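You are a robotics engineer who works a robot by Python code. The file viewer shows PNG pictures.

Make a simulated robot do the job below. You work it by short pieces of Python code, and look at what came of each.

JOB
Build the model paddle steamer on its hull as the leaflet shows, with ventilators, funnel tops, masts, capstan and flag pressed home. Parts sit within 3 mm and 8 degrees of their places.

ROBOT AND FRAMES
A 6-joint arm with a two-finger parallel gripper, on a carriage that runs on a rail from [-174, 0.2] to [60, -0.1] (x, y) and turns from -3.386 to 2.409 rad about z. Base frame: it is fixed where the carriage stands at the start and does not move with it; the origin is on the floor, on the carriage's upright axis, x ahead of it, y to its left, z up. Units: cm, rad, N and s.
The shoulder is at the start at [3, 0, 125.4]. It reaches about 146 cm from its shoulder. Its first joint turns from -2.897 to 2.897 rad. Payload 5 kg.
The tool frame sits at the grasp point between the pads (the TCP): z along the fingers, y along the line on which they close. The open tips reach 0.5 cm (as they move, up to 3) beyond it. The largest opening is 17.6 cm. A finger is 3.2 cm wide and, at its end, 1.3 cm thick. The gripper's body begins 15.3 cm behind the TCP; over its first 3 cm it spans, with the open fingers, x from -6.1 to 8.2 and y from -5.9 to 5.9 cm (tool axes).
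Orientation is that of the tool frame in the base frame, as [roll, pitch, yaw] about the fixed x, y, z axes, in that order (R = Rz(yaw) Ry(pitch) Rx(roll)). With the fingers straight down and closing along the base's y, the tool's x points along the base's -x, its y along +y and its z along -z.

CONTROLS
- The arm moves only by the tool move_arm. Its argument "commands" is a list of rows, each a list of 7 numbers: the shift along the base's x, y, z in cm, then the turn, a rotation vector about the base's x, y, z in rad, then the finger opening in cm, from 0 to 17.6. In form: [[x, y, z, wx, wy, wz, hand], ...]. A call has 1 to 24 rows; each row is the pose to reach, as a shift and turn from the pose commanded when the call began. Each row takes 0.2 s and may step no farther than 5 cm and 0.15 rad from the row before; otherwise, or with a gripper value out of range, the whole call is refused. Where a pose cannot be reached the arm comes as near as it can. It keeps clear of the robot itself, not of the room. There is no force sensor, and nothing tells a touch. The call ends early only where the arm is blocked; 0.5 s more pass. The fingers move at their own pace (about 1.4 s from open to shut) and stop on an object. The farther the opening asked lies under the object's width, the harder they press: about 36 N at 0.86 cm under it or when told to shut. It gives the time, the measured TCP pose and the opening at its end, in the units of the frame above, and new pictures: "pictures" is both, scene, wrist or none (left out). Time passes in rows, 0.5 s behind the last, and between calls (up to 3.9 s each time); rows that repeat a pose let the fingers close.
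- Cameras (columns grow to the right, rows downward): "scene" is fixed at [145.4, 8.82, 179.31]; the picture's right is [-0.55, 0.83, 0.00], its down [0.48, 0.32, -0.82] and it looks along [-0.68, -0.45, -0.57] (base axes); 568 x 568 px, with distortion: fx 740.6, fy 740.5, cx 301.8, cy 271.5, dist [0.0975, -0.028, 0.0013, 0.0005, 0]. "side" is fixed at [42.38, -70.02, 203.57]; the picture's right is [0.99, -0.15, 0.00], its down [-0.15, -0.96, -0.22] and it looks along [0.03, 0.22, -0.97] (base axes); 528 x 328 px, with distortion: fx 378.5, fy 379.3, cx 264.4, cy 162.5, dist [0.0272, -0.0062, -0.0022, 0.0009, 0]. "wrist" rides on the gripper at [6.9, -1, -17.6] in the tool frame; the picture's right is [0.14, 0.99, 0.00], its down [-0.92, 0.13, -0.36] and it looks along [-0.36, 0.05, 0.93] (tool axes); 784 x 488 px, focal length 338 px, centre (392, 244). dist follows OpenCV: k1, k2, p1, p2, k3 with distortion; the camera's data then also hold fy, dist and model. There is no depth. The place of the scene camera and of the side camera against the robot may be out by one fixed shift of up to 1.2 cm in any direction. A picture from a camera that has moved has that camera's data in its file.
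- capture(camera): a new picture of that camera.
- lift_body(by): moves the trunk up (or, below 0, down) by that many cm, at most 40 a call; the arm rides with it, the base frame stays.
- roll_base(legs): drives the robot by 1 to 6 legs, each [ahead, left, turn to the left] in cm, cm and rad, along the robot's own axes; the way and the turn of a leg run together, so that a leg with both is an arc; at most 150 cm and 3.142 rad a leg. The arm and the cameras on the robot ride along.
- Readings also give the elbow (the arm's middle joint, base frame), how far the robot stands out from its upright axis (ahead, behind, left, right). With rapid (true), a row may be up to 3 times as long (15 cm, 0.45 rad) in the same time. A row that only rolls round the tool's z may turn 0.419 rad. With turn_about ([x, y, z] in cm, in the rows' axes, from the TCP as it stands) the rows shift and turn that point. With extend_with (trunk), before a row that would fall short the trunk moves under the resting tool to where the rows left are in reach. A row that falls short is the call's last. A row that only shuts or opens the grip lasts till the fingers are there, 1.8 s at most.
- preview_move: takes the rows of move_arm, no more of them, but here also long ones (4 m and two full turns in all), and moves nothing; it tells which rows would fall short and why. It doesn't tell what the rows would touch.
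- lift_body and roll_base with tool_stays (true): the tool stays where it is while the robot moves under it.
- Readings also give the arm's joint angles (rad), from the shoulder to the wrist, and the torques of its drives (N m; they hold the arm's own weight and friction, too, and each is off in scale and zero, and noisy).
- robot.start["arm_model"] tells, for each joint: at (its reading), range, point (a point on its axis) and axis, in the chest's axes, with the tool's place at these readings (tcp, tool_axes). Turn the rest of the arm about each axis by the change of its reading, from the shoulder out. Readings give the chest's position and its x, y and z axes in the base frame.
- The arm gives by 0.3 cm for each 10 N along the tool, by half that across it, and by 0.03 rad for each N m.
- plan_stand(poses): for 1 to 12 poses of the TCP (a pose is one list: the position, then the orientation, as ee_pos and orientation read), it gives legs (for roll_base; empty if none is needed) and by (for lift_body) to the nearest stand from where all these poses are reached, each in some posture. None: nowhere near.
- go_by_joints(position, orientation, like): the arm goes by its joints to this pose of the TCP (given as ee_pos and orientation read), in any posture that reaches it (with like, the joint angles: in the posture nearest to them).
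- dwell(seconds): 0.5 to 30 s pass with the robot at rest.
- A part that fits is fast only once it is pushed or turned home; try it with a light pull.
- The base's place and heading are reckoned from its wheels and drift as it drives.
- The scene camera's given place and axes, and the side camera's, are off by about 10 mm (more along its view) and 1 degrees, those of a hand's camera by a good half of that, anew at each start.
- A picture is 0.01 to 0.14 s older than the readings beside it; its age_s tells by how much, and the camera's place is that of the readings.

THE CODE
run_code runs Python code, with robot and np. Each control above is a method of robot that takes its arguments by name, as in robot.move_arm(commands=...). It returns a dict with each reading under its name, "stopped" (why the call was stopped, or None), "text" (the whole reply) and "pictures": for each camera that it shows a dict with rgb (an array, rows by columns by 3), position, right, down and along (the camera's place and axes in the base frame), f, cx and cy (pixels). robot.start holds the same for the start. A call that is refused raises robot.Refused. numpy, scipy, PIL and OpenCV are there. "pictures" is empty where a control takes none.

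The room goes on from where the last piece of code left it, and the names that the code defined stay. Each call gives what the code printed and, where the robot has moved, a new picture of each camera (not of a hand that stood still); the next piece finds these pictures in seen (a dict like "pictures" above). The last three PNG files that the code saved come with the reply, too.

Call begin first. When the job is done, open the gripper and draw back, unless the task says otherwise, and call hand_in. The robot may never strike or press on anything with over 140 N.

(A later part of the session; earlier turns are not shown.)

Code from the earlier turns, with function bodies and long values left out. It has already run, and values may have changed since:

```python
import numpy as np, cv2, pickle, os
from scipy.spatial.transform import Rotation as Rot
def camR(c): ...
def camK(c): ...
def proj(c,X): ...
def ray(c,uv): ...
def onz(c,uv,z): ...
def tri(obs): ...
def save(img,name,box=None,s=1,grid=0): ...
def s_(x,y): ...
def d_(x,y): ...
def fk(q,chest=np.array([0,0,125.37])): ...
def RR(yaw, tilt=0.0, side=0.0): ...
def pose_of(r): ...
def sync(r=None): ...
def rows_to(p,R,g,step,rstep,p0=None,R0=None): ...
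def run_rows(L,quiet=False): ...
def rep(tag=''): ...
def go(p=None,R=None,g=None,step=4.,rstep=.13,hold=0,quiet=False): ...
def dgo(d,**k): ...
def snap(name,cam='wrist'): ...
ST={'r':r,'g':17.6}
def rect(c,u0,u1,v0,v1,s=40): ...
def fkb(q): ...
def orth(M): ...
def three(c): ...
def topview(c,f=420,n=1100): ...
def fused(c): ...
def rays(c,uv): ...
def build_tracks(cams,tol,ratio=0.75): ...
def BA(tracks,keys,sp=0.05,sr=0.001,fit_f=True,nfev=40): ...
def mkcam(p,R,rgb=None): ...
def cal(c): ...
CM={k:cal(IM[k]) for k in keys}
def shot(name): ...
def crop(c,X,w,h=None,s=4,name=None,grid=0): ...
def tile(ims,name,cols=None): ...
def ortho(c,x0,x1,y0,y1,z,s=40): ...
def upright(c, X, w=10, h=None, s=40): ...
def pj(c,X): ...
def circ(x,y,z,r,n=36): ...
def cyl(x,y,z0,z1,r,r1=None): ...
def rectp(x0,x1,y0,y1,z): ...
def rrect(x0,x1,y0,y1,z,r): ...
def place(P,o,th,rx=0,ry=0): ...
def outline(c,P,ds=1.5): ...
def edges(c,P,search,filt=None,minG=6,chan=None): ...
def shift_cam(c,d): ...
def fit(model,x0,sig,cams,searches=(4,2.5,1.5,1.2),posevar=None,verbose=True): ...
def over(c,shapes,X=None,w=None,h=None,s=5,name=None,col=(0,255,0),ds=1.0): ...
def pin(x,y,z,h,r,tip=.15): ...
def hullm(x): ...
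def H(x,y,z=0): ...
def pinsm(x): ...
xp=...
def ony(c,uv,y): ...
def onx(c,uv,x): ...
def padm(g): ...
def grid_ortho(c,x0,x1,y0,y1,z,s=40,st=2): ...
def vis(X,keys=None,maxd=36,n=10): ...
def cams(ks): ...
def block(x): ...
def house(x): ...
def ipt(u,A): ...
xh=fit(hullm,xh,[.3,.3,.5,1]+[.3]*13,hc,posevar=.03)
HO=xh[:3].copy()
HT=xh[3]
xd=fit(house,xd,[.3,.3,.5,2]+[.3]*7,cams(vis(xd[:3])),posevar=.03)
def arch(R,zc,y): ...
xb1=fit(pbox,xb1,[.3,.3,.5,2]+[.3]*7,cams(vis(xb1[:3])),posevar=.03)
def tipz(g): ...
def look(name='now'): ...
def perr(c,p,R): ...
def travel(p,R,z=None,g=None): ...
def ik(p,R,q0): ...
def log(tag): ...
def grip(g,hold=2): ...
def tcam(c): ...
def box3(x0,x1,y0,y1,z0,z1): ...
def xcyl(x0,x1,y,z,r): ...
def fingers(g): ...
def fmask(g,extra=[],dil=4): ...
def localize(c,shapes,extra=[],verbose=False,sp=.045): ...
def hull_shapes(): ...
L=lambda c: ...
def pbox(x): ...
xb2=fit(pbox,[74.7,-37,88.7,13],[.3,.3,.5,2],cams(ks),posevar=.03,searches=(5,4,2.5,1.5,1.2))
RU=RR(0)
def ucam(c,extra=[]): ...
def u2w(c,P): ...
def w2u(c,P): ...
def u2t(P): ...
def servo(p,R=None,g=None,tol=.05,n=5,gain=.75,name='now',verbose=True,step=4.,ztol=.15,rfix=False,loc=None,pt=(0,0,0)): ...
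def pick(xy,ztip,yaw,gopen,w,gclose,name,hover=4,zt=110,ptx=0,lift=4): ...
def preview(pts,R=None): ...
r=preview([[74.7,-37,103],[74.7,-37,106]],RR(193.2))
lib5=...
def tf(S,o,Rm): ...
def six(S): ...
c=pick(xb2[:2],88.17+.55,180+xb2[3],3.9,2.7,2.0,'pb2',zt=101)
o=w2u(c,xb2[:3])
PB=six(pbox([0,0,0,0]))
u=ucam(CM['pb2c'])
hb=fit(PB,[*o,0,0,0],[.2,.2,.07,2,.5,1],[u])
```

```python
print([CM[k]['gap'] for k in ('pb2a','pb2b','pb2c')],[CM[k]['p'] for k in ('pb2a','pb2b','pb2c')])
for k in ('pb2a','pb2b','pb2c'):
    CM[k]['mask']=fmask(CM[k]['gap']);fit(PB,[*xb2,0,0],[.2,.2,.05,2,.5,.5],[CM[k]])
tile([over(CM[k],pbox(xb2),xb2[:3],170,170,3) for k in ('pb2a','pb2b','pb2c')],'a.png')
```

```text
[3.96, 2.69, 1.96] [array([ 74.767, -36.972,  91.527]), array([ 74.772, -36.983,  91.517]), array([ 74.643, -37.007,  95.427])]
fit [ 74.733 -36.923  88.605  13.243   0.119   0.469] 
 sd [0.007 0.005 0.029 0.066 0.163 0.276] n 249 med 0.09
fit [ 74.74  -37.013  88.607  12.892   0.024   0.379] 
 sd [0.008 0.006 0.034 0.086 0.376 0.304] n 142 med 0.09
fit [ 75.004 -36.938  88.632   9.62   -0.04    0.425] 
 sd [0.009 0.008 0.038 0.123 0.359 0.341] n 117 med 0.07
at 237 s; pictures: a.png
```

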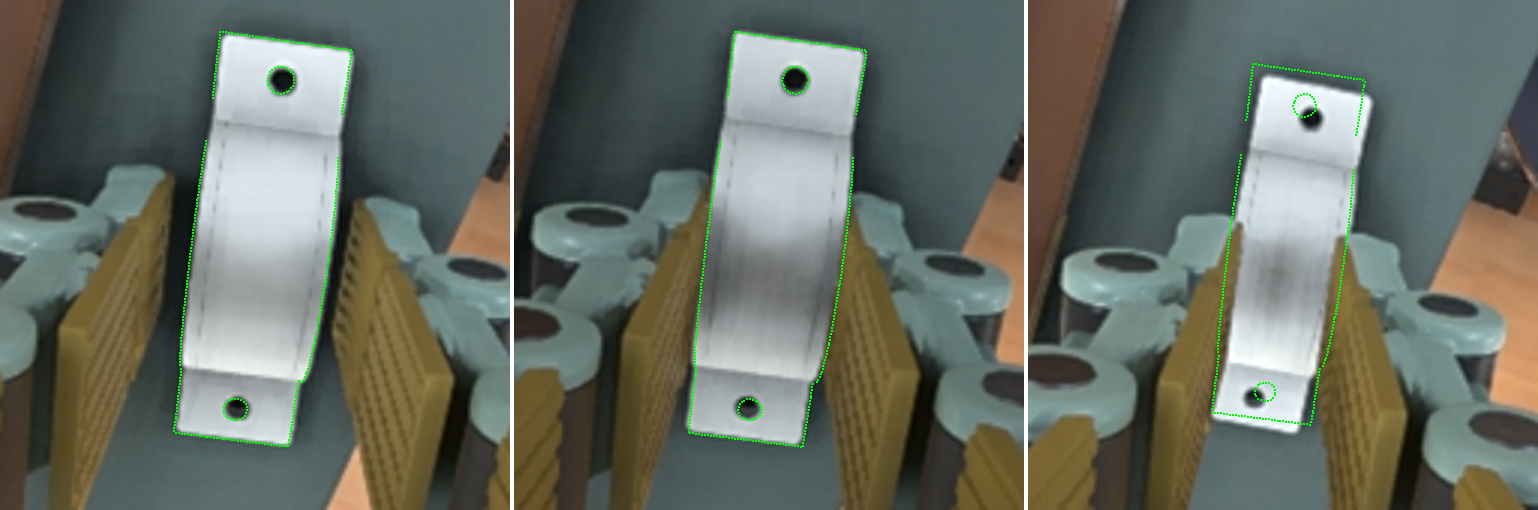

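```python
grip(3.9);c=look('x');c['mask']=fmask(c['gap']);x=fit(PB,[75,-36.94,88.63,9.6,0,0],[.2,.2,.03,2,.2,.2],[c]);xb2=x[:4]
R=RR(180+xb2[3]);z=88.15+.35+tipz(2.7)
servo([*xb2[:2],z+3],R,rfix=True,tol=.1,n=4)
servo([*xb2[:2],z+1],step=1.2,tol=.07,n=3)
servo([*xb2[:2],z],step=.6,tol=.08,ztol=.1,n=3)
grip(3.05);grip(2.35);ims=[]
for i in range(5):
    c=look('y%d'%i);u=ucam(c);o=w2u(c,xb2[:3]) if i==0 else hb[:3];hb=fit(PB,[*o,0,0,0],[.2,.2,.3,2,.5,1],[u]);print(c['gap'],c['p'],ST['r']['joint torques']);ims.append(over(u,PB(hb),o,150,170,2))
    if i<4: dgo([0,0,.25],hold=1,quiet=True)
tile(ims,'a.png')
```

```text
grip 3.9 -> 3.87
fit [ 75.003 -36.937  88.612   9.527   0.007   0.123] 
 sd [0.008 0.005 0.023 0.083 0.147 0.176] n 217 med 0.08
 servo 3 z 94.25 e [ 0.02 -0.07  0.06] er [ 6.4 -0.5  3. ] off [ 0.37 -0.31  0.51] gap 3.87
 servo 2 z 92.25 e [ 0.03 -0.06 -0.07] er [ 5.8 -1.2  2.5] off [ 0.24 -0.31  0.51] gap 3.87
 servo 0 z 91.25 e [-0.   -0.05 -0.02] er [ 6.4 -1.1  1.8] off [ 0.24 -0.31  0.51] gap 3.87
 grip 3.05 -> 3.06
 grip 2.35 -> 2.71
fit [-0.013  0.03  -2.654  0.239  0.104 -0.087] 
 sd [0.011 0.005 0.051 0.07  0.345 0.445] n 164 med 0.11
2.71 [ 74.993 -36.982  91.227] [2.42, -26.55, 0.05, -10.31, 0.26, 0.36, -0.6]
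fit [-0.007  0.031 -2.639  0.232  0.133 -0.12 ] 
 sd [0.011 0.005 0.051 0.07  0.345 0.445] n 164 med 0.11
2.71 [ 75.002 -37.074  91.484] [1.5, -26.33, -0.03, -12.93, 0.28, 0.49, -0.65]
fit [-0.001  0.031 -2.63   0.233  0.11  -0.1  ] 
 sd [0.011 0.005 0.051 0.07  0.343 0.444] n 165 med 0.11
2.71 [ 74.941 -37.012  91.77 ] [2.95, -27.64, 0.2, -12.64, 0.35, 0.58, -0.49]
fit [ 0.     0.031 -2.626  0.225  0.096 -0.137] 
 sd [0.011 0.005 0.051 0.07  0.343 0.444] n 165 med 0.1
2.71 [ 75.088 -37.051  92.003] [2.64, -24.87, 0.57, -10.74, 0.27, 0.41, -0.68]
fit [ 0.008  0.032 -2.623  0.211  0.099  0.001] 
 sd [0.011 0.005 0.051 0.07  0.341 0.45 ] n 165 med 0.1
2.71 [ 75.096 -37.008  92.374] [2.99, -26.47, 0.13, -9.99, 0.29, 0.54, -0.6]
at 249 s; pictures: scene, wrist, side, a.png
```

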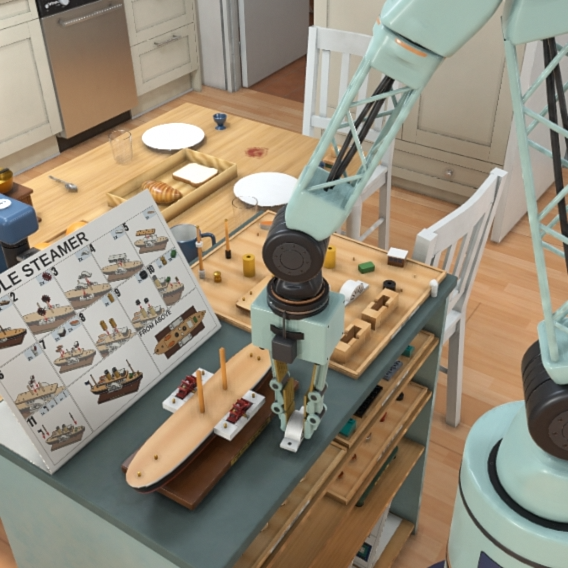

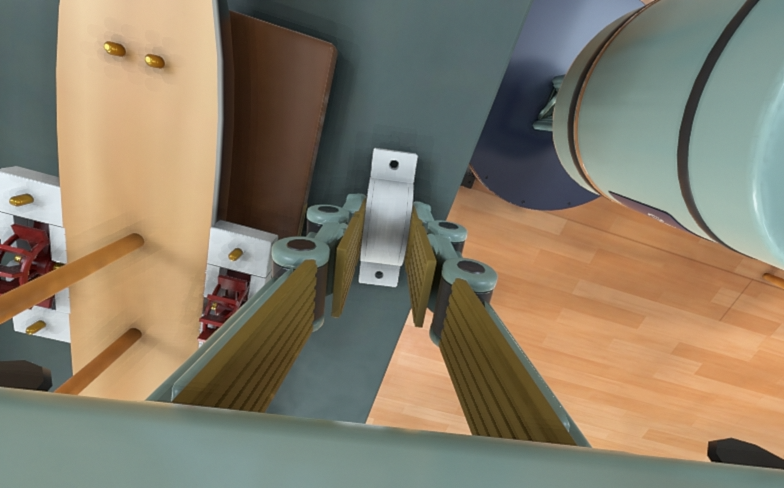

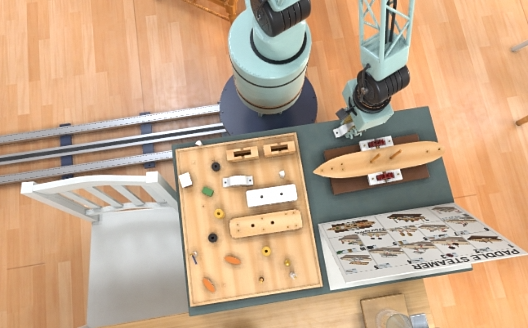

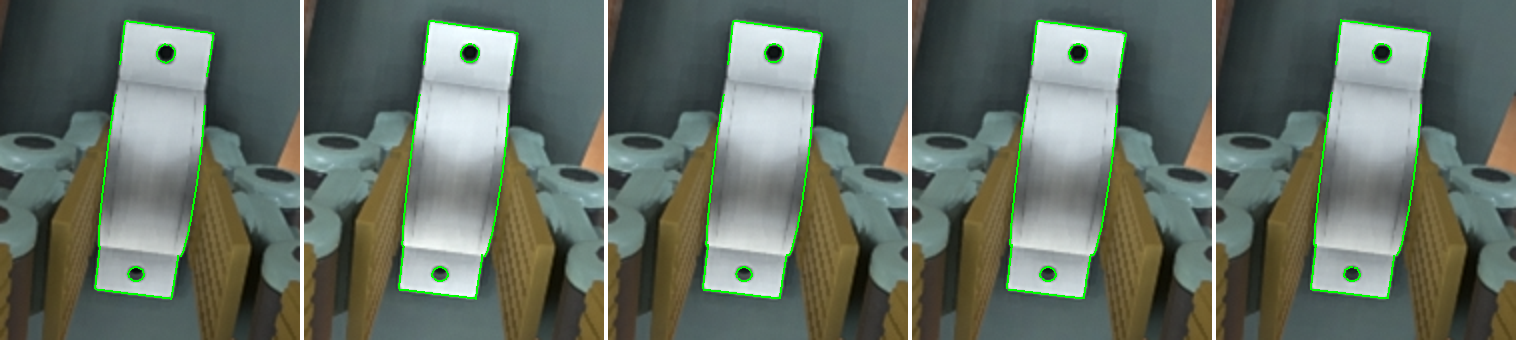

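```python
lib5+=r'''
def inhand(model,x0,sig=(.2,.2,.07,2,.5,1),c=None,verbose=False,**k):
    c=c or CM['now'];x=fit(model,x0,sig,[ucam(c)],verbose=verbose,**k);print('  inhand',x,'gap',c['gap']);return x
'''
exec(lib5)
dgo([0,0,3],step=.5,hold=1,quiet=True);look();hb=inhand(PB,hb)
dgo([0,0,7.5],step=1.5,hold=1,quiet=True);look();hb=inhand(PB,hb)
assert CM['now']['gap']>2.6
Rb=RR(180+HT-hb[3])
go(H(0,5.1,8.5),Rb,step=2,hold=1);ST['dp']=np.zeros(3);ST['dr']=np.zeros(3)
held=[u2t(box3(-4.8,4.8,-1.5,1.5,hb[2]-.5,hb[2]+2.4))]
L=lambda c:localize(c,hull_shapes(),held)
c=servo(H(0,5.1,.5+3.2),Rb,rfix=True,loc=L,pt=hb[:3],step=1.5);hb=inhand(PB,hb)
c=servo(H(0,5.1,.5+1.4),Rb,loc=L,pt=hb[:3],step=.6,tol=.045);hb=inhand(PB,hb)
over(c,hull_shapes()+tf(PB(hb),c['p'],c['R']@RU.T),H(0,5.1,1),220,220,4,'a.png')
```

```text
inhand [ 0.03   0.034 -2.619  0.193  0.175  0.441] gap 2.71
  inhand [ 0.032  0.037 -2.632  0.146  0.232  0.656] gap 2.71
 at [ 81.14 -44.21 102.43] err [-0.095  0.043 -0.62 ] rot [ 0.014  0.002 -0.001] gap 2.71
 servo 1 z 98.25 e [-0.05  0.03 -0.11] er [-1.7  3.3 -1.2] off [ 0.12 -0.16  0.29] gap 2.71
  inhand [-0.022  0.03  -2.628  0.303  0.341 -0.487] gap 2.71
 servo 4 z 96.45 e [ 0.04  0.04 -0.1 ] er [-2.6  2.5 -0.9] off [ 0.22 -0.2   0.29] gap 2.71
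  inhand [ 0.008  0.022 -2.568  0.122  0.009 -0.595] gap 2.71
at 259 s; pictures: scene, wrist, side, a.png
```

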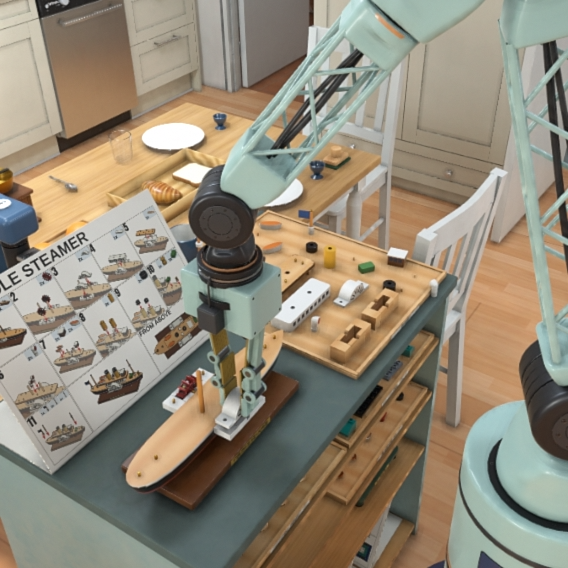

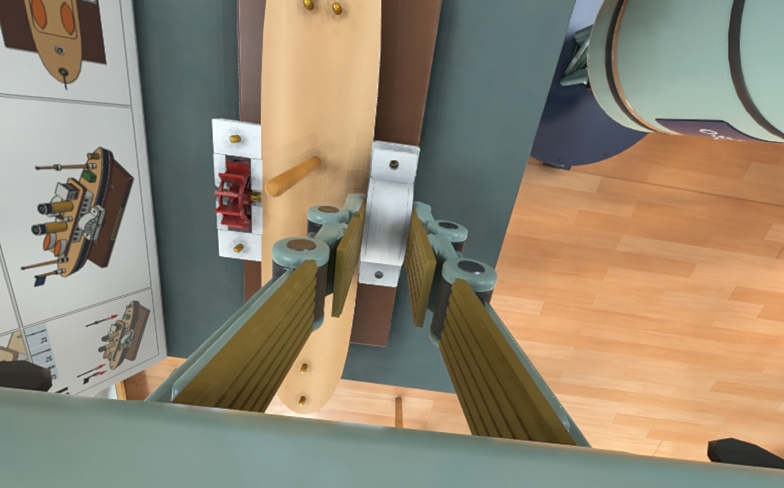

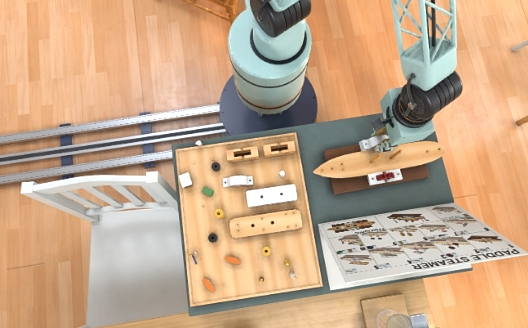

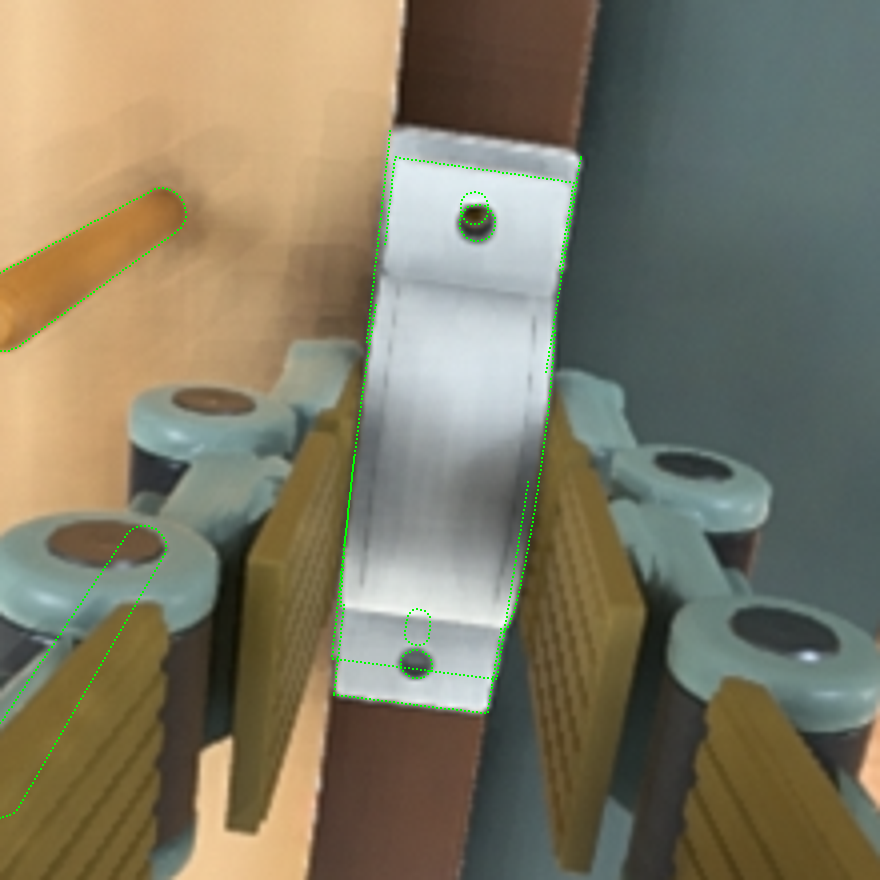

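```python
lib5+=r'''
def descend(T,pt,hs,loc=None,stop=.28,corr=0.,model=None,x=None):
    T=np.array(T,float);ez0=None;out=[]
    for h in hs:
        c=servo(T+[0,0,h],pt=pt,loc=loc,n=1,step=.4,verbose=False);e=c['e'];out.append(c)
        s=''
        if model is not None: x=fit(model,x,(.2,.2,.1,2,.5,1),[ucam(c)],verbose=False);s='part '+str(np.round(u2w(c,x[:3])-T,2))+' hand '+str(np.round(x,2))
        print('  h %.2f'%h,'real %.2f'%(h+e[2]),'e',np.round(e,2),'er',np.round(c['er']*1e3,1),'gap',c['gap'],s)
        ez0=e[2] if ez0 is None else min(ez0,e[2])
        if e[2]-ez0>stop: print('  contact');break
        if corr: ST['dp']=ST['dp']-corr*np.r_[e[:2]*(np.abs(e[:2])>.04),0]
    return out
'''
exec(lib5)
hb=np.array([0.01,.028,-2.62,.2,0,0])
cs_=descend(H(0,5.1,.5),hb[:3],[1.1,.8,.55,.3,.1,-.1],L,corr=.5,model=PB,x=hb)
tile([over(c,[],H(0,5.1,1),130,170,3) for c in cs_[-3:]],'a.png')
```

```text
h 1.10 real 1.01 e [ 0.    0.02 -0.09] er [-1.8  3.3 -0.5] gap 2.71 part [0.02 0.02 0.98] hand [-0.01  0.03 -2.65  0.19  0.13  0.16]
  h 0.80 real 0.62 e [-0.01  0.04 -0.18] er [-1.9  3.1 -0.3] gap 2.71 part [0.02 0.04 0.54] hand [-0.02  0.03 -2.7   0.17  0.35  0.56]
  h 0.55 real 0.42 e [-0.    0.04 -0.13] er [-1.2  3.5 -0.6] gap 2.71 part [0.03 0.04 0.3 ] hand [-0.03  0.03 -2.74  0.18  0.5   0.73]
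  h 0.30 real 0.21 e [-0.01  0.03 -0.09] er [-2.7  3.1 -0.2] gap 2.71 part [0.03 0.03 0.09] hand [-0.03  0.03 -2.74  0.09  0.5   0.95]
  h 0.10 real 0.19 e [-0.02  0.03  0.09] er [-2.9  1.2  0.6] gap 2.71 part [0.03 0.04 0.06] hand [-0.03  0.02 -2.76  0.03  0.37  1.24]
  h -0.10 real 0.05 e [-0.01  0.02  0.15] er [-3.2  2.5  0. ] gap 2.71 part [0.05 0.03 0.02] hand [-0.04  0.02 -2.64  0.07  0.32  1.41]
  contact
at 263 s; pictures: scene, wrist, side, a.png
```

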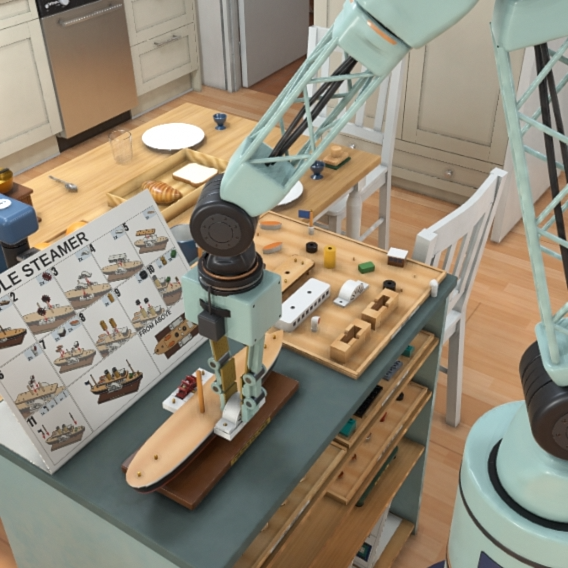

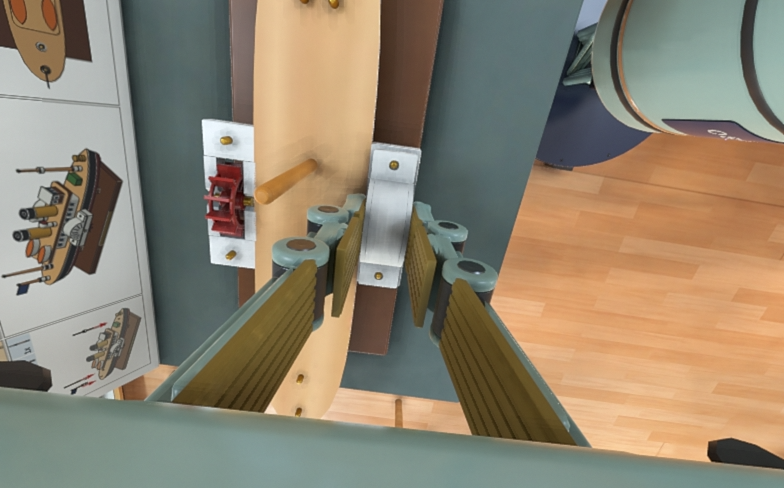

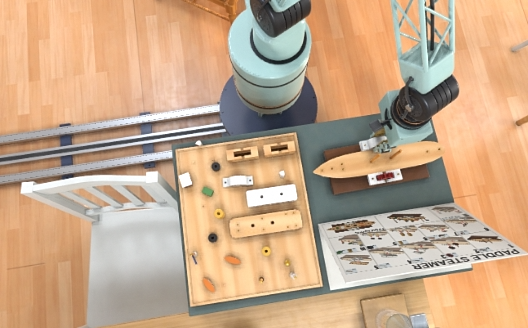

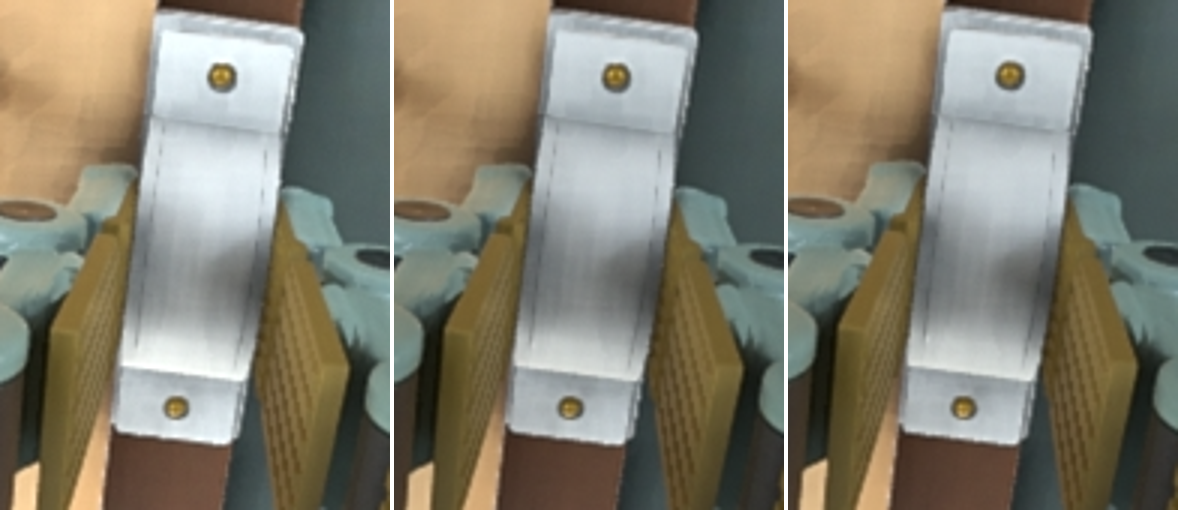

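```python
dgo([0,0,.15],quiet=True);grip(3.05);grip(3.6);dgo([0,0,4],step=1,hold=1,quiet=True)
lib5=lib5.replace("if lift: dgo([0,0,lift],step=.8,hold=1,quiet=True);look(name+'c')","if lift: dgo([0,0,1],step=.25,quiet=True);dgo([0,0,lift-1],step=.6,hold=1,quiet=True);print(' lifted gap',look(name+'c')['gap']);CM['now']=CM[name+'c']")
exec(lib5)
c=pick(xb1[:2],89.0+.35,180+xb1[3],3.8,2.7,2.35,'pb1')
o=w2u(c,xb1[:3]);print(o)
hb=inhand(PB,[*o,0,0,0])
over(ucam(CM['now']),PB(hb),o,200,200,3,'a.png')
```

```text
grip 3.05 -> 3.05
 grip 3.6 -> 3.64
 servo 2 z 96.10 e [-0.13  0.06 -0.1 ] er [-1.2  4.5  3.4] off [ 0.1  -0.35  0.32] gap 3.81
 servo 1 z 93.10 e [ 0.01 -0.07  0.1 ] er [-1.5  5.6  3.7] off [ 0.23 -0.27  0.43] gap 3.81
 servo 1 z 92.10 e [-0.03  0.05 -0.09] er [-1.8  5.2  3.9] off [ 0.32 -0.27  0.43] gap 3.81
 grip 3.0500000000000003 -> 2.99
 grip 2.35 -> 2.72
 lifted gap 2.72
[-0.035  0.034 -2.492]
  inhand [ 0.034  0.031 -2.561  0.094 -0.035  0.272] gap 2.72
at 282 s; pictures: scene, wrist, side, a.png
```

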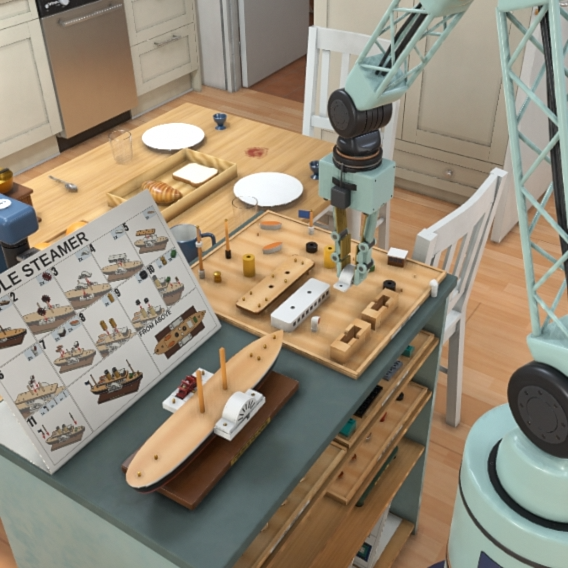

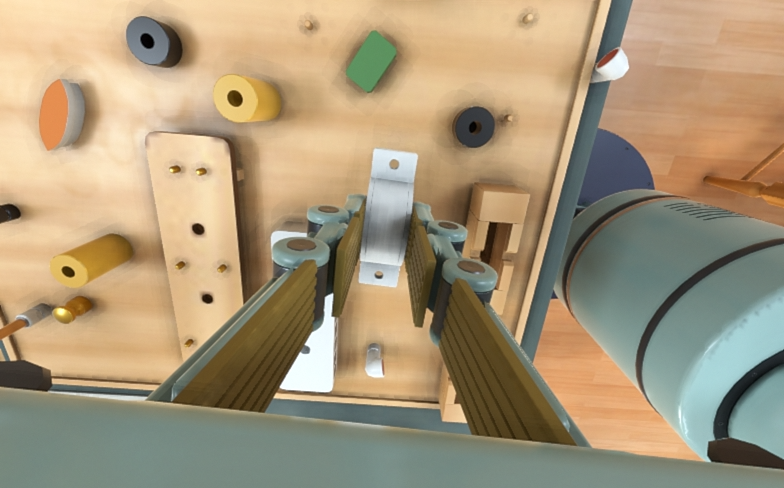

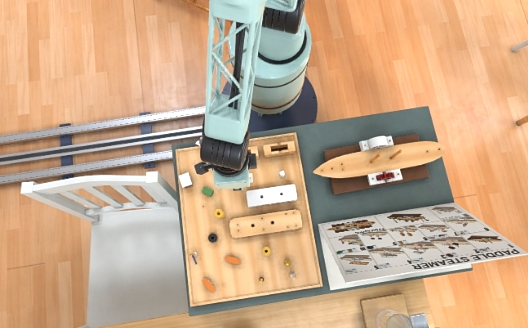

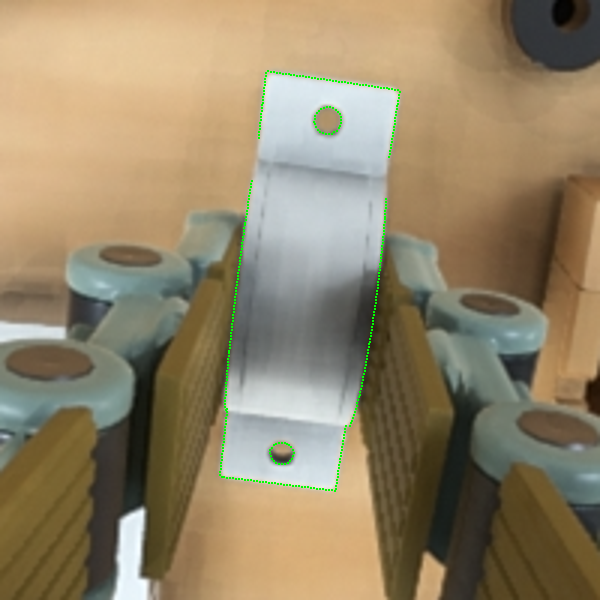

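```python
Rb=RR(180+HT-hb[3])
travel(H(0,-5.1,9),Rb,110);look();hb=inhand(PB,hb);assert CM['now']['gap']>2.6
def hull_shapes():
    S=hullm(xh);S=[S[0],S[3]]+S[4:]
    return S+pinsm(xp)+pbox([*H(0.03,5.13,.5),HT])[3:]
c=servo(H(0,-5.1,.5+3.2),Rb,rfix=True,loc=L,pt=hb[:3],step=1.5)
c=servo(H(0,-5.1,.5+1.4),Rb,loc=L,pt=hb[:3],step=.6,tol=.045);inhand(PB,hb)
if np.abs(c['e'][:2]).max()<.07:
    cs_=descend(H(0,-5.1,.5),hb[:3],[1.1,.8,.55,.3,.1,-.1],L,corr=.5,model=PB,x=hb)
    tile([over(c,[],H(0,-5.1,1),130,170,3) for c in cs_[-3:]],'a.png')
```

```text
inhand [ 0.082  0.044 -2.524  0.114 -0.26   1.152] gap 2.72
 servo 1 z 98.25 e [ 0.01  0.02 -0.07] er [ 5.1 -2.6 -3.3] off [ 0.3  -0.24  0.33] gap 2.72
 servo 3 z 96.45 e [-0.03  0.01 -0.03] er [ 6.2 -3.4 -4.4] off [ 0.17 -0.32  0.55] gap 2.72
  inhand [ 0.02   0.029 -2.597 -0.015 -0.228  0.696] gap 2.72
  h 1.10 real 1.10 e [-0.03  0.01  0.  ] er [ 5.4 -3.2 -4.3] gap 2.72 part [0.04 0.03 1.01] hand [ 0.02  0.03 -2.61  0.   -0.22  0.87]
  h 0.80 real 0.87 e [ 0.   -0.07  0.07] er [ 5.6 -2.3 -4.3] gap 2.72 part [ 0.06 -0.05  0.78] hand [ 0.02  0.03 -2.62 -0.06 -0.33  0.91]
  h 0.55 real 0.68 e [-0.04 -0.01  0.13] er [ 4.4  0.3 -4.4] gap 2.72 part [0.03 0.01 0.6 ] hand [ 0.02  0.03 -2.61  0.03 -0.31  0.84]
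  h 0.30 real 0.32 e [-0.04 -0.03  0.02] er [ 6.1 -2.5 -4.4] gap 2.72 part [ 0.03 -0.01  0.23] hand [ 0.01  0.02 -2.62  0.03 -0.34  0.76]
  h 0.10 real 0.17 e [-0.04 -0.03  0.07] er [ 5.3 -1.3 -4.3] gap 2.72 part [ 0.03 -0.01  0.07] hand [ 0.01  0.02 -2.62 -0.01 -0.21  0.63]
  h -0.10 real 0.15 e [-0.09 -0.05  0.25] er [ 5.6 -1.2 -4.1] gap 2.72 part [-0.02 -0.03  0.03] hand [ 0.01  0.02 -2.64 -0.01  0.02  0.75]
at 295 s; pictures: scene, wrist, side, a.png
```

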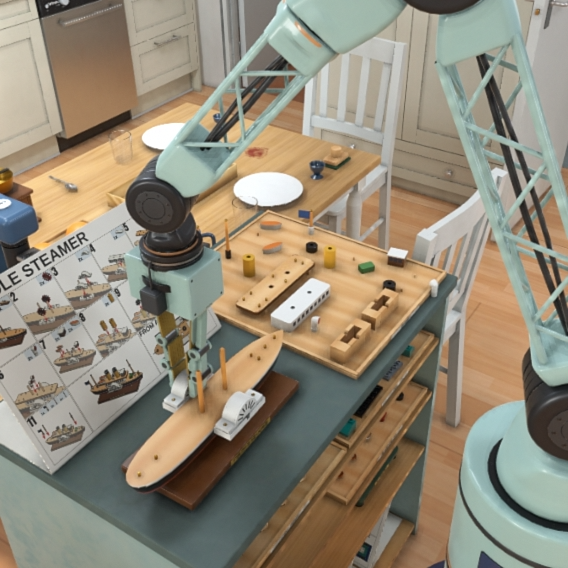

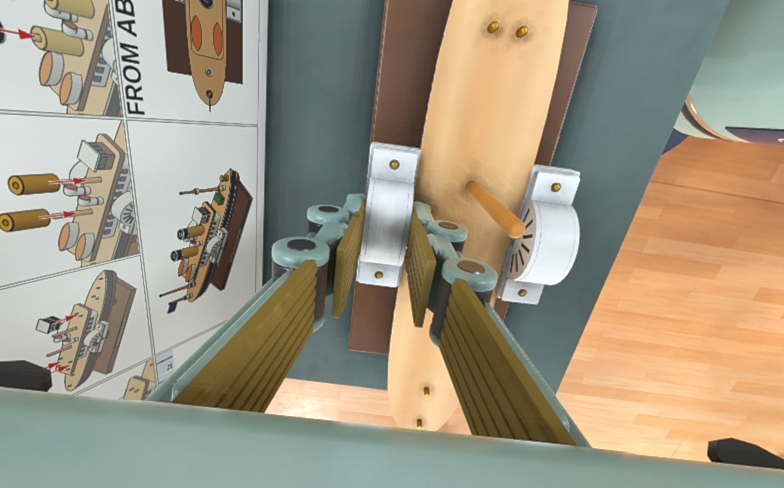

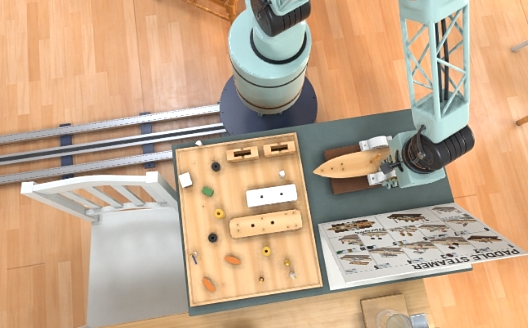

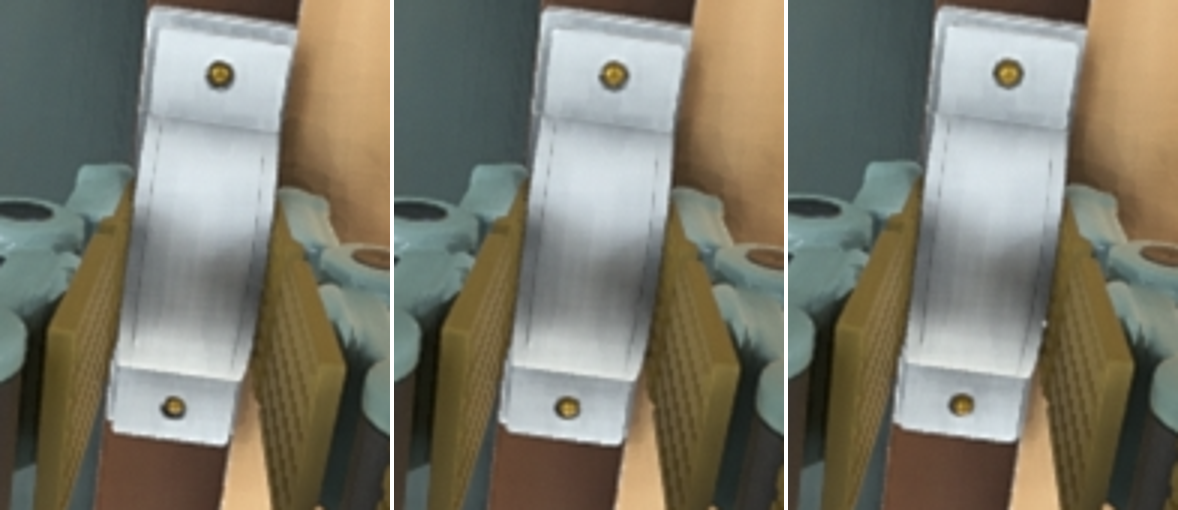

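```python
dgo([0,0,.15],quiet=True);grip(3.05);grip(3.6);dgo([0,0,4],step=1,hold=1,quiet=True);dgo([0,0,8],quiet=True);look('h18')
def rim(x):
    ox,oy,oz,th,L,W,t=x
    return [(place(rectp(-L,L,-W,W,0),[ox,oy,oz],th),{'minG':4}),(place(rectp(-L+t,L-t,-W+t,W-t,0),[ox,oy,oz],th),{'minG':4})]
tk=['t0','t1','t2','t3','t4','t5','t6','t7','t8','t9','t10','t11']
a,_=tri([(CM['t7'],(100+1080/2.4,102/2.4)),(CM['t11'],(566,222))]);b,_=tri([(CM['t7'],(100+160/2.4,937/2.4)),(CM['t5'],(150+333/2.4,650/2.4))]);print(a,b)
def udeck(x):
    ox,oy,oz,th,x0,x1,W,r,hr,wx,wy,vy,b0,b1,by,hp=x
    S=[(rrect(x0,x1,-W,W,0,r),{'minG':4}),circ(3,0,0,hr),circ(-3,0,0,hr)]
    S+=[(pin(a,s*b,0,hp,.24),{'chan':[.5,.5,.7]}) for a,b in ((wx,wy),(0,vy),(b0,by),(b1,by)) for s in (1,-1)]
    return tf(S,np.array([ox,oy,oz]),Rot.from_euler('z',th,degrees=True).as_matrix())
a1,_=tri([(CM['t7'],(100+551/2.4-.5,685/2.4-.5)),(CM['t5'],(150+881/2.4-.5,277/2.4-.5))]);a2,_=tri([(CM['t7'],(100+677/2.4-.5,702/2.4-.5)),(CM['t5'],(150+1029/2.4-.5,300/2.4-.5))]);print(a1,a2)
o=(a1+a2)/2;ks=vis(o)
xu=fit(udeck,[*o,-.64,-9.8,11.6,2.9,1,.44,-7.4,.9,1.6,7.2,9.6,1.9,.7],[.3,.3,.5,2]+[.3]*12,cams(ks),posevar=.03,searches=(5,4,2.5,1.5,1.2))
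tile([over(c,udeck(xu),o,300,300,1.6) for c in fit.cams[1:7]],'a.png',3)
```

```text
grip 3.05 -> 3.02
 grip 3.6 -> 3.66
[ 59.108 -33.985  70.846] [ 19.92  -81.878  89.478]
[ 40.779 -62.129  90.588] [ 46.769 -62.172  90.606]
fit [ 43.829 -62.153  90.631  -0.637  -9.788  11.614   2.88    1.368   0.451  -7.408   0.901   1.604   7.313   9.717   1.906   0.702] 
 sd [0.013 0.013 0.026 0.017 0.009 0.011 0.002 0.02  0.003 0.008 0.005 0.005 0.008 0.01  0.004 0.009] n 3938 med 0.1
at 300 s; pictures: scene, wrist, side, a.png
```

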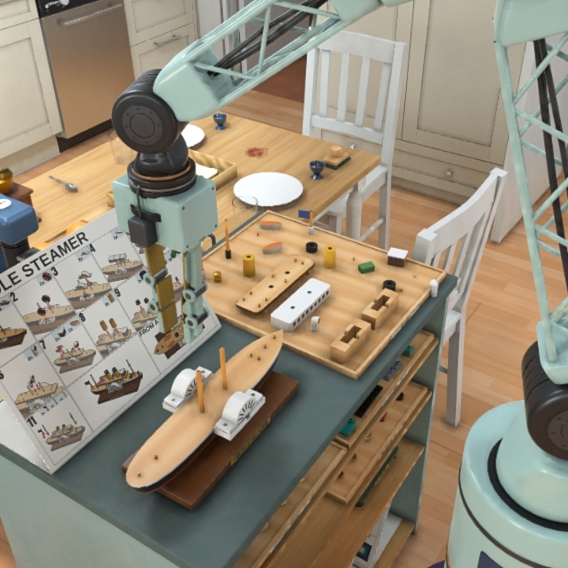

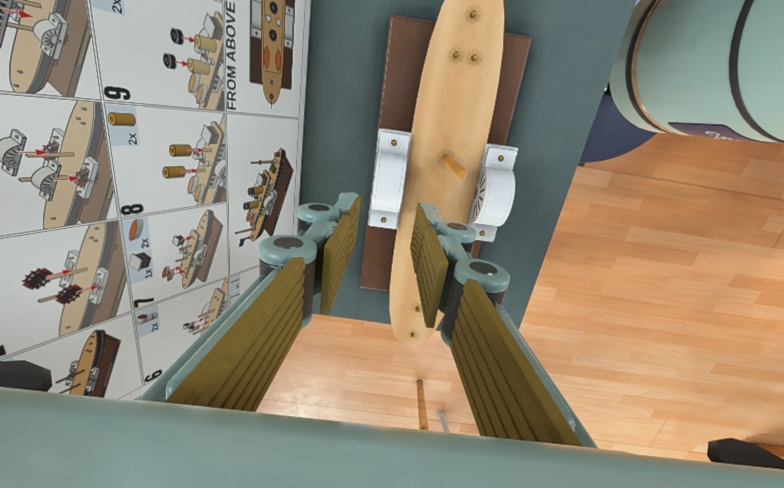

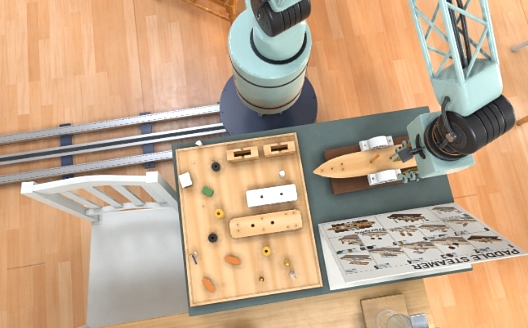

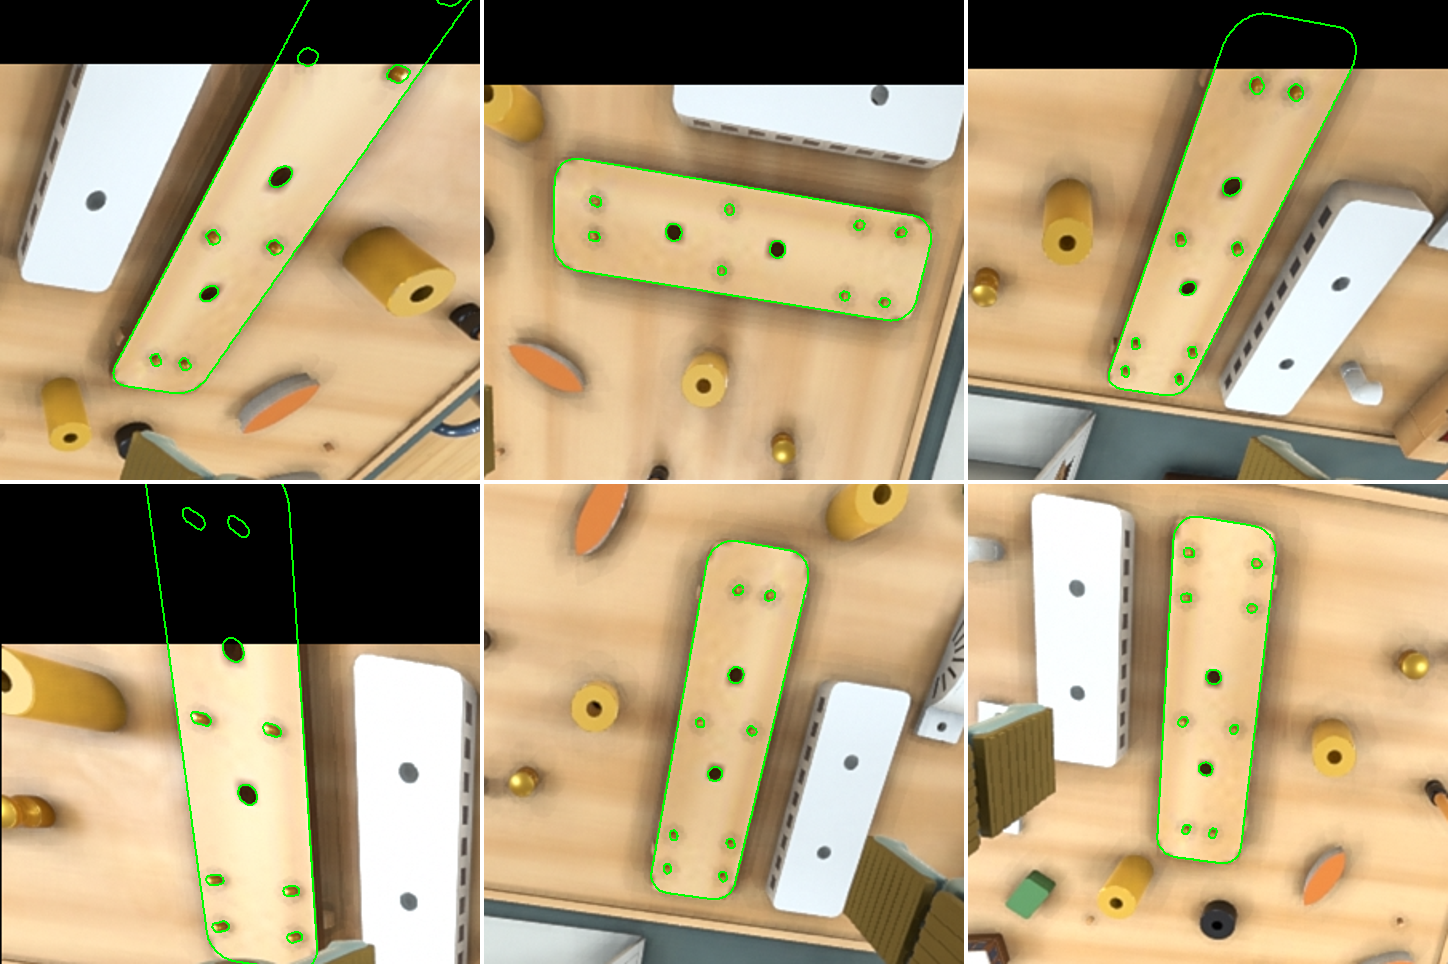

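```python
a=onz(CM['t7'],(100+1080/2.4,102/2.4),89.5);print(a,b);o=(a+b)/2
xr=fit(rim,[o[0],o[1],89.5,-.64,19,23.3,.65],[.5,.5,.5,1,.5,.5,.2],cams(tk),posevar=.03,searches=(5,4,2.5,1.5,1.2))
# deck outline, read off the top view, then fitted
XS=np.array([-20.6,-19,-17.5,-16,-14.5,-13,-11,-9,-7,-5,5,7,9,11,13,14.5,16,17.2,18.2,19,19.4])
def outl(x):
    P=np.r_[np.c_[XS,x[:len(XS)],np.full(len(XS),x[-1])],np.c_[XS,-x[:len(XS)],np.full(len(XS),x[-1])]]
    return tf([(P,{'filt':lambda X,c:(np.abs(X[:,0])>5.5)})],HO,Rot.from_euler('z',HT,degrees=True).as_matrix())
im=ortho(CM['h1'],55,105,-56,-43,94.55,20).astype(float)
def at(x,y):
    X=H(x,y);return im[int(round((-43-X[1])*20)),int(round((X[0]-55)*20))]
hw=[]
for x in XS:
    y=0
    while y<3.8 and at(x,y)[0]-at(x,y)[2]>45 and at(x,y)[0]>150: y+=.05
    hw.append(max(y,.1))
print(np.round(hw,2));hw=np.minimum(hw,3.6)
hk=cams(['h0','h1','h2','h3','h4','h5','h7','h9','h10','h11','h13','h14','h15'])
xo=fit(outl,np.r_[hw,0],[.2]*len(XS)+[.1],hk,posevar=.03)
def plate(x): return tf([rectp(x[0],x[1],x[2],x[3],x[4])],HO,Rot.from_euler('z',HT,degrees=True).as_matrix())
print([np.round((tri([(CM['h1'],u),(CM['h10'],v)])[0]-HO)@Rot.from_euler('z',HT,degrees=True).as_matrix(),2) for u,v in [((256,62),(313,271)),((258,204),(430,283))]])
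tile([over(c,outl(xo),H(0,0),500,400,1.3) for c in (CM['h1'],CM['h13'])],'a.png')
```

```text
[ 58.622 -35.403  89.5  ] [ 19.92  -81.878  89.478]
fit [ 39.221 -58.621  89.192  -0.654  19.266  23.521   0.668] 
 sd [0.01  0.01  0.027 0.01  0.013 0.017 0.001] n 15797 med 0.08
[3.85 1.05 1.85 2.4  2.8  3.1  3.35 3.5  3.55 3.6  3.65 3.65 3.6  3.5  3.35 3.2  2.85 2.5  3.85 3.85 3.85]
fit [ 2.546  1.05   1.85   2.4    2.8    3.1    3.35   3.534  3.55   3.655  3.6    3.6    3.6    3.5    3.35   3.2    2.85   2.5    3.6    3.567  3.556 -0.122] 
 sd [0.021 0.2   0.2   0.2   0.2   0.2   0.2   0.004 0.2   0.006 0.2   0.2   0.2   0.2   0.2   0.2   0.2   0.2   0.2   0.006 0.185 0.026] n 2284 med 0.14
[array([-14.9 ,   6.76,  -5.01]), array([-15.61,  -7.45,  -6.43])]
at 300 s; pictures: a.png
```

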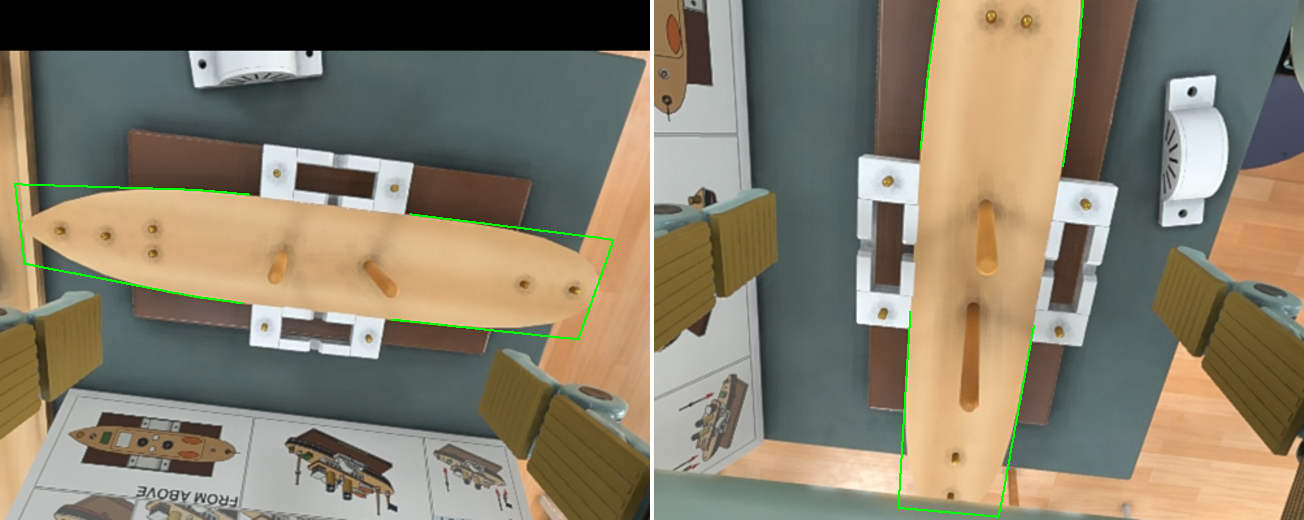

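```python
hw[0]=.13;hw[-3:]=[2.0,1.25,.55]
xo=fit(outl,np.r_[hw,0],[.15]*len(XS)+[.1],hk,posevar=.03)
xpl=fit(plate,[-15,15,-6.9,6.9,-5.1],[.5]*5,hk,posevar=.03,searches=(5,4,2.5,1.5,1.2))
RH=Rot.from_euler('z',HT,degrees=True).as_matrix()
def hull_shapes():
    S=hullm(xh);S=[(S[i][0],{'filt':lambda X,c:(X[:,2]>HO[2]-.05)&(np.abs(X[:,0]-HO[0])>4.5)}) for i in (0,4)]+[S[3],S[7]]
    return S+pinsm(xp)+pbox([*H(0.02,5.12,.5),HT])[3:]+pbox([*H(0.0,-5.12,.5),HT])[3:]+outl(xo)
c=localize(CM['h18'],hull_shapes(),verbose=True)
over(c,hull_shapes()+plate(xpl),H(0,0),400,400,2,'a.png')
R=RR(90+xd[3]);z=88.98+.8+tipz(15)
travel([xd[0],xd[1],z+7],R,110,16.6)
servo([xd[0],xd[1],z+4],R,rfix=True,tol=.1,n=3)
c=servo([xd[0],xd[1],z+1.2],step=1.2,tol=.07,n=3)
over(c,house(xd),xd[:3],420,260,2.5,'b.png');print(z)
```

```text
fit [0.145 1.056 1.841 2.372 2.8   3.103 3.363 3.509 3.581 3.612 3.614 3.606 3.58  3.513 3.357 3.174 2.811 2.46  1.926 1.228 0.527 0.029] 
 sd [0.013 0.011 0.009 0.007 0.007 0.005 0.005 0.005 0.005 0.009 0.008 0.005 0.005 0.005 0.006 0.006 0.008 0.01  0.014 0.022 0.042 0.022] n 4218 med 0.09
fit [-15.089  15.026  -7.03    7.032  -4.982] 
 sd [0.015 0.02  0.013 0.012 0.034] n 4296 med 0.19
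fit [0.] 
 sd [1.] n 487 med 0.14
  loc shift [ 0.022  0.005 -0.027] [ 0.008 -0.012  0.092]
 servo 2 z 95.05 e [-0.08  0.   -0.13] er [ 5.7  5.3 -3.4] off [ 0.15 -0.26  0.43] gap 16.6
 servo 0 z 92.25 e [-0.03  0.01 -0.1 ] er [ 6.2  4.3 -3.1] off [ 0.15 -0.26  0.43] gap 16.6
91.04997641506154
at 308 s; pictures: scene, wrist, side, a.png, b.png
```

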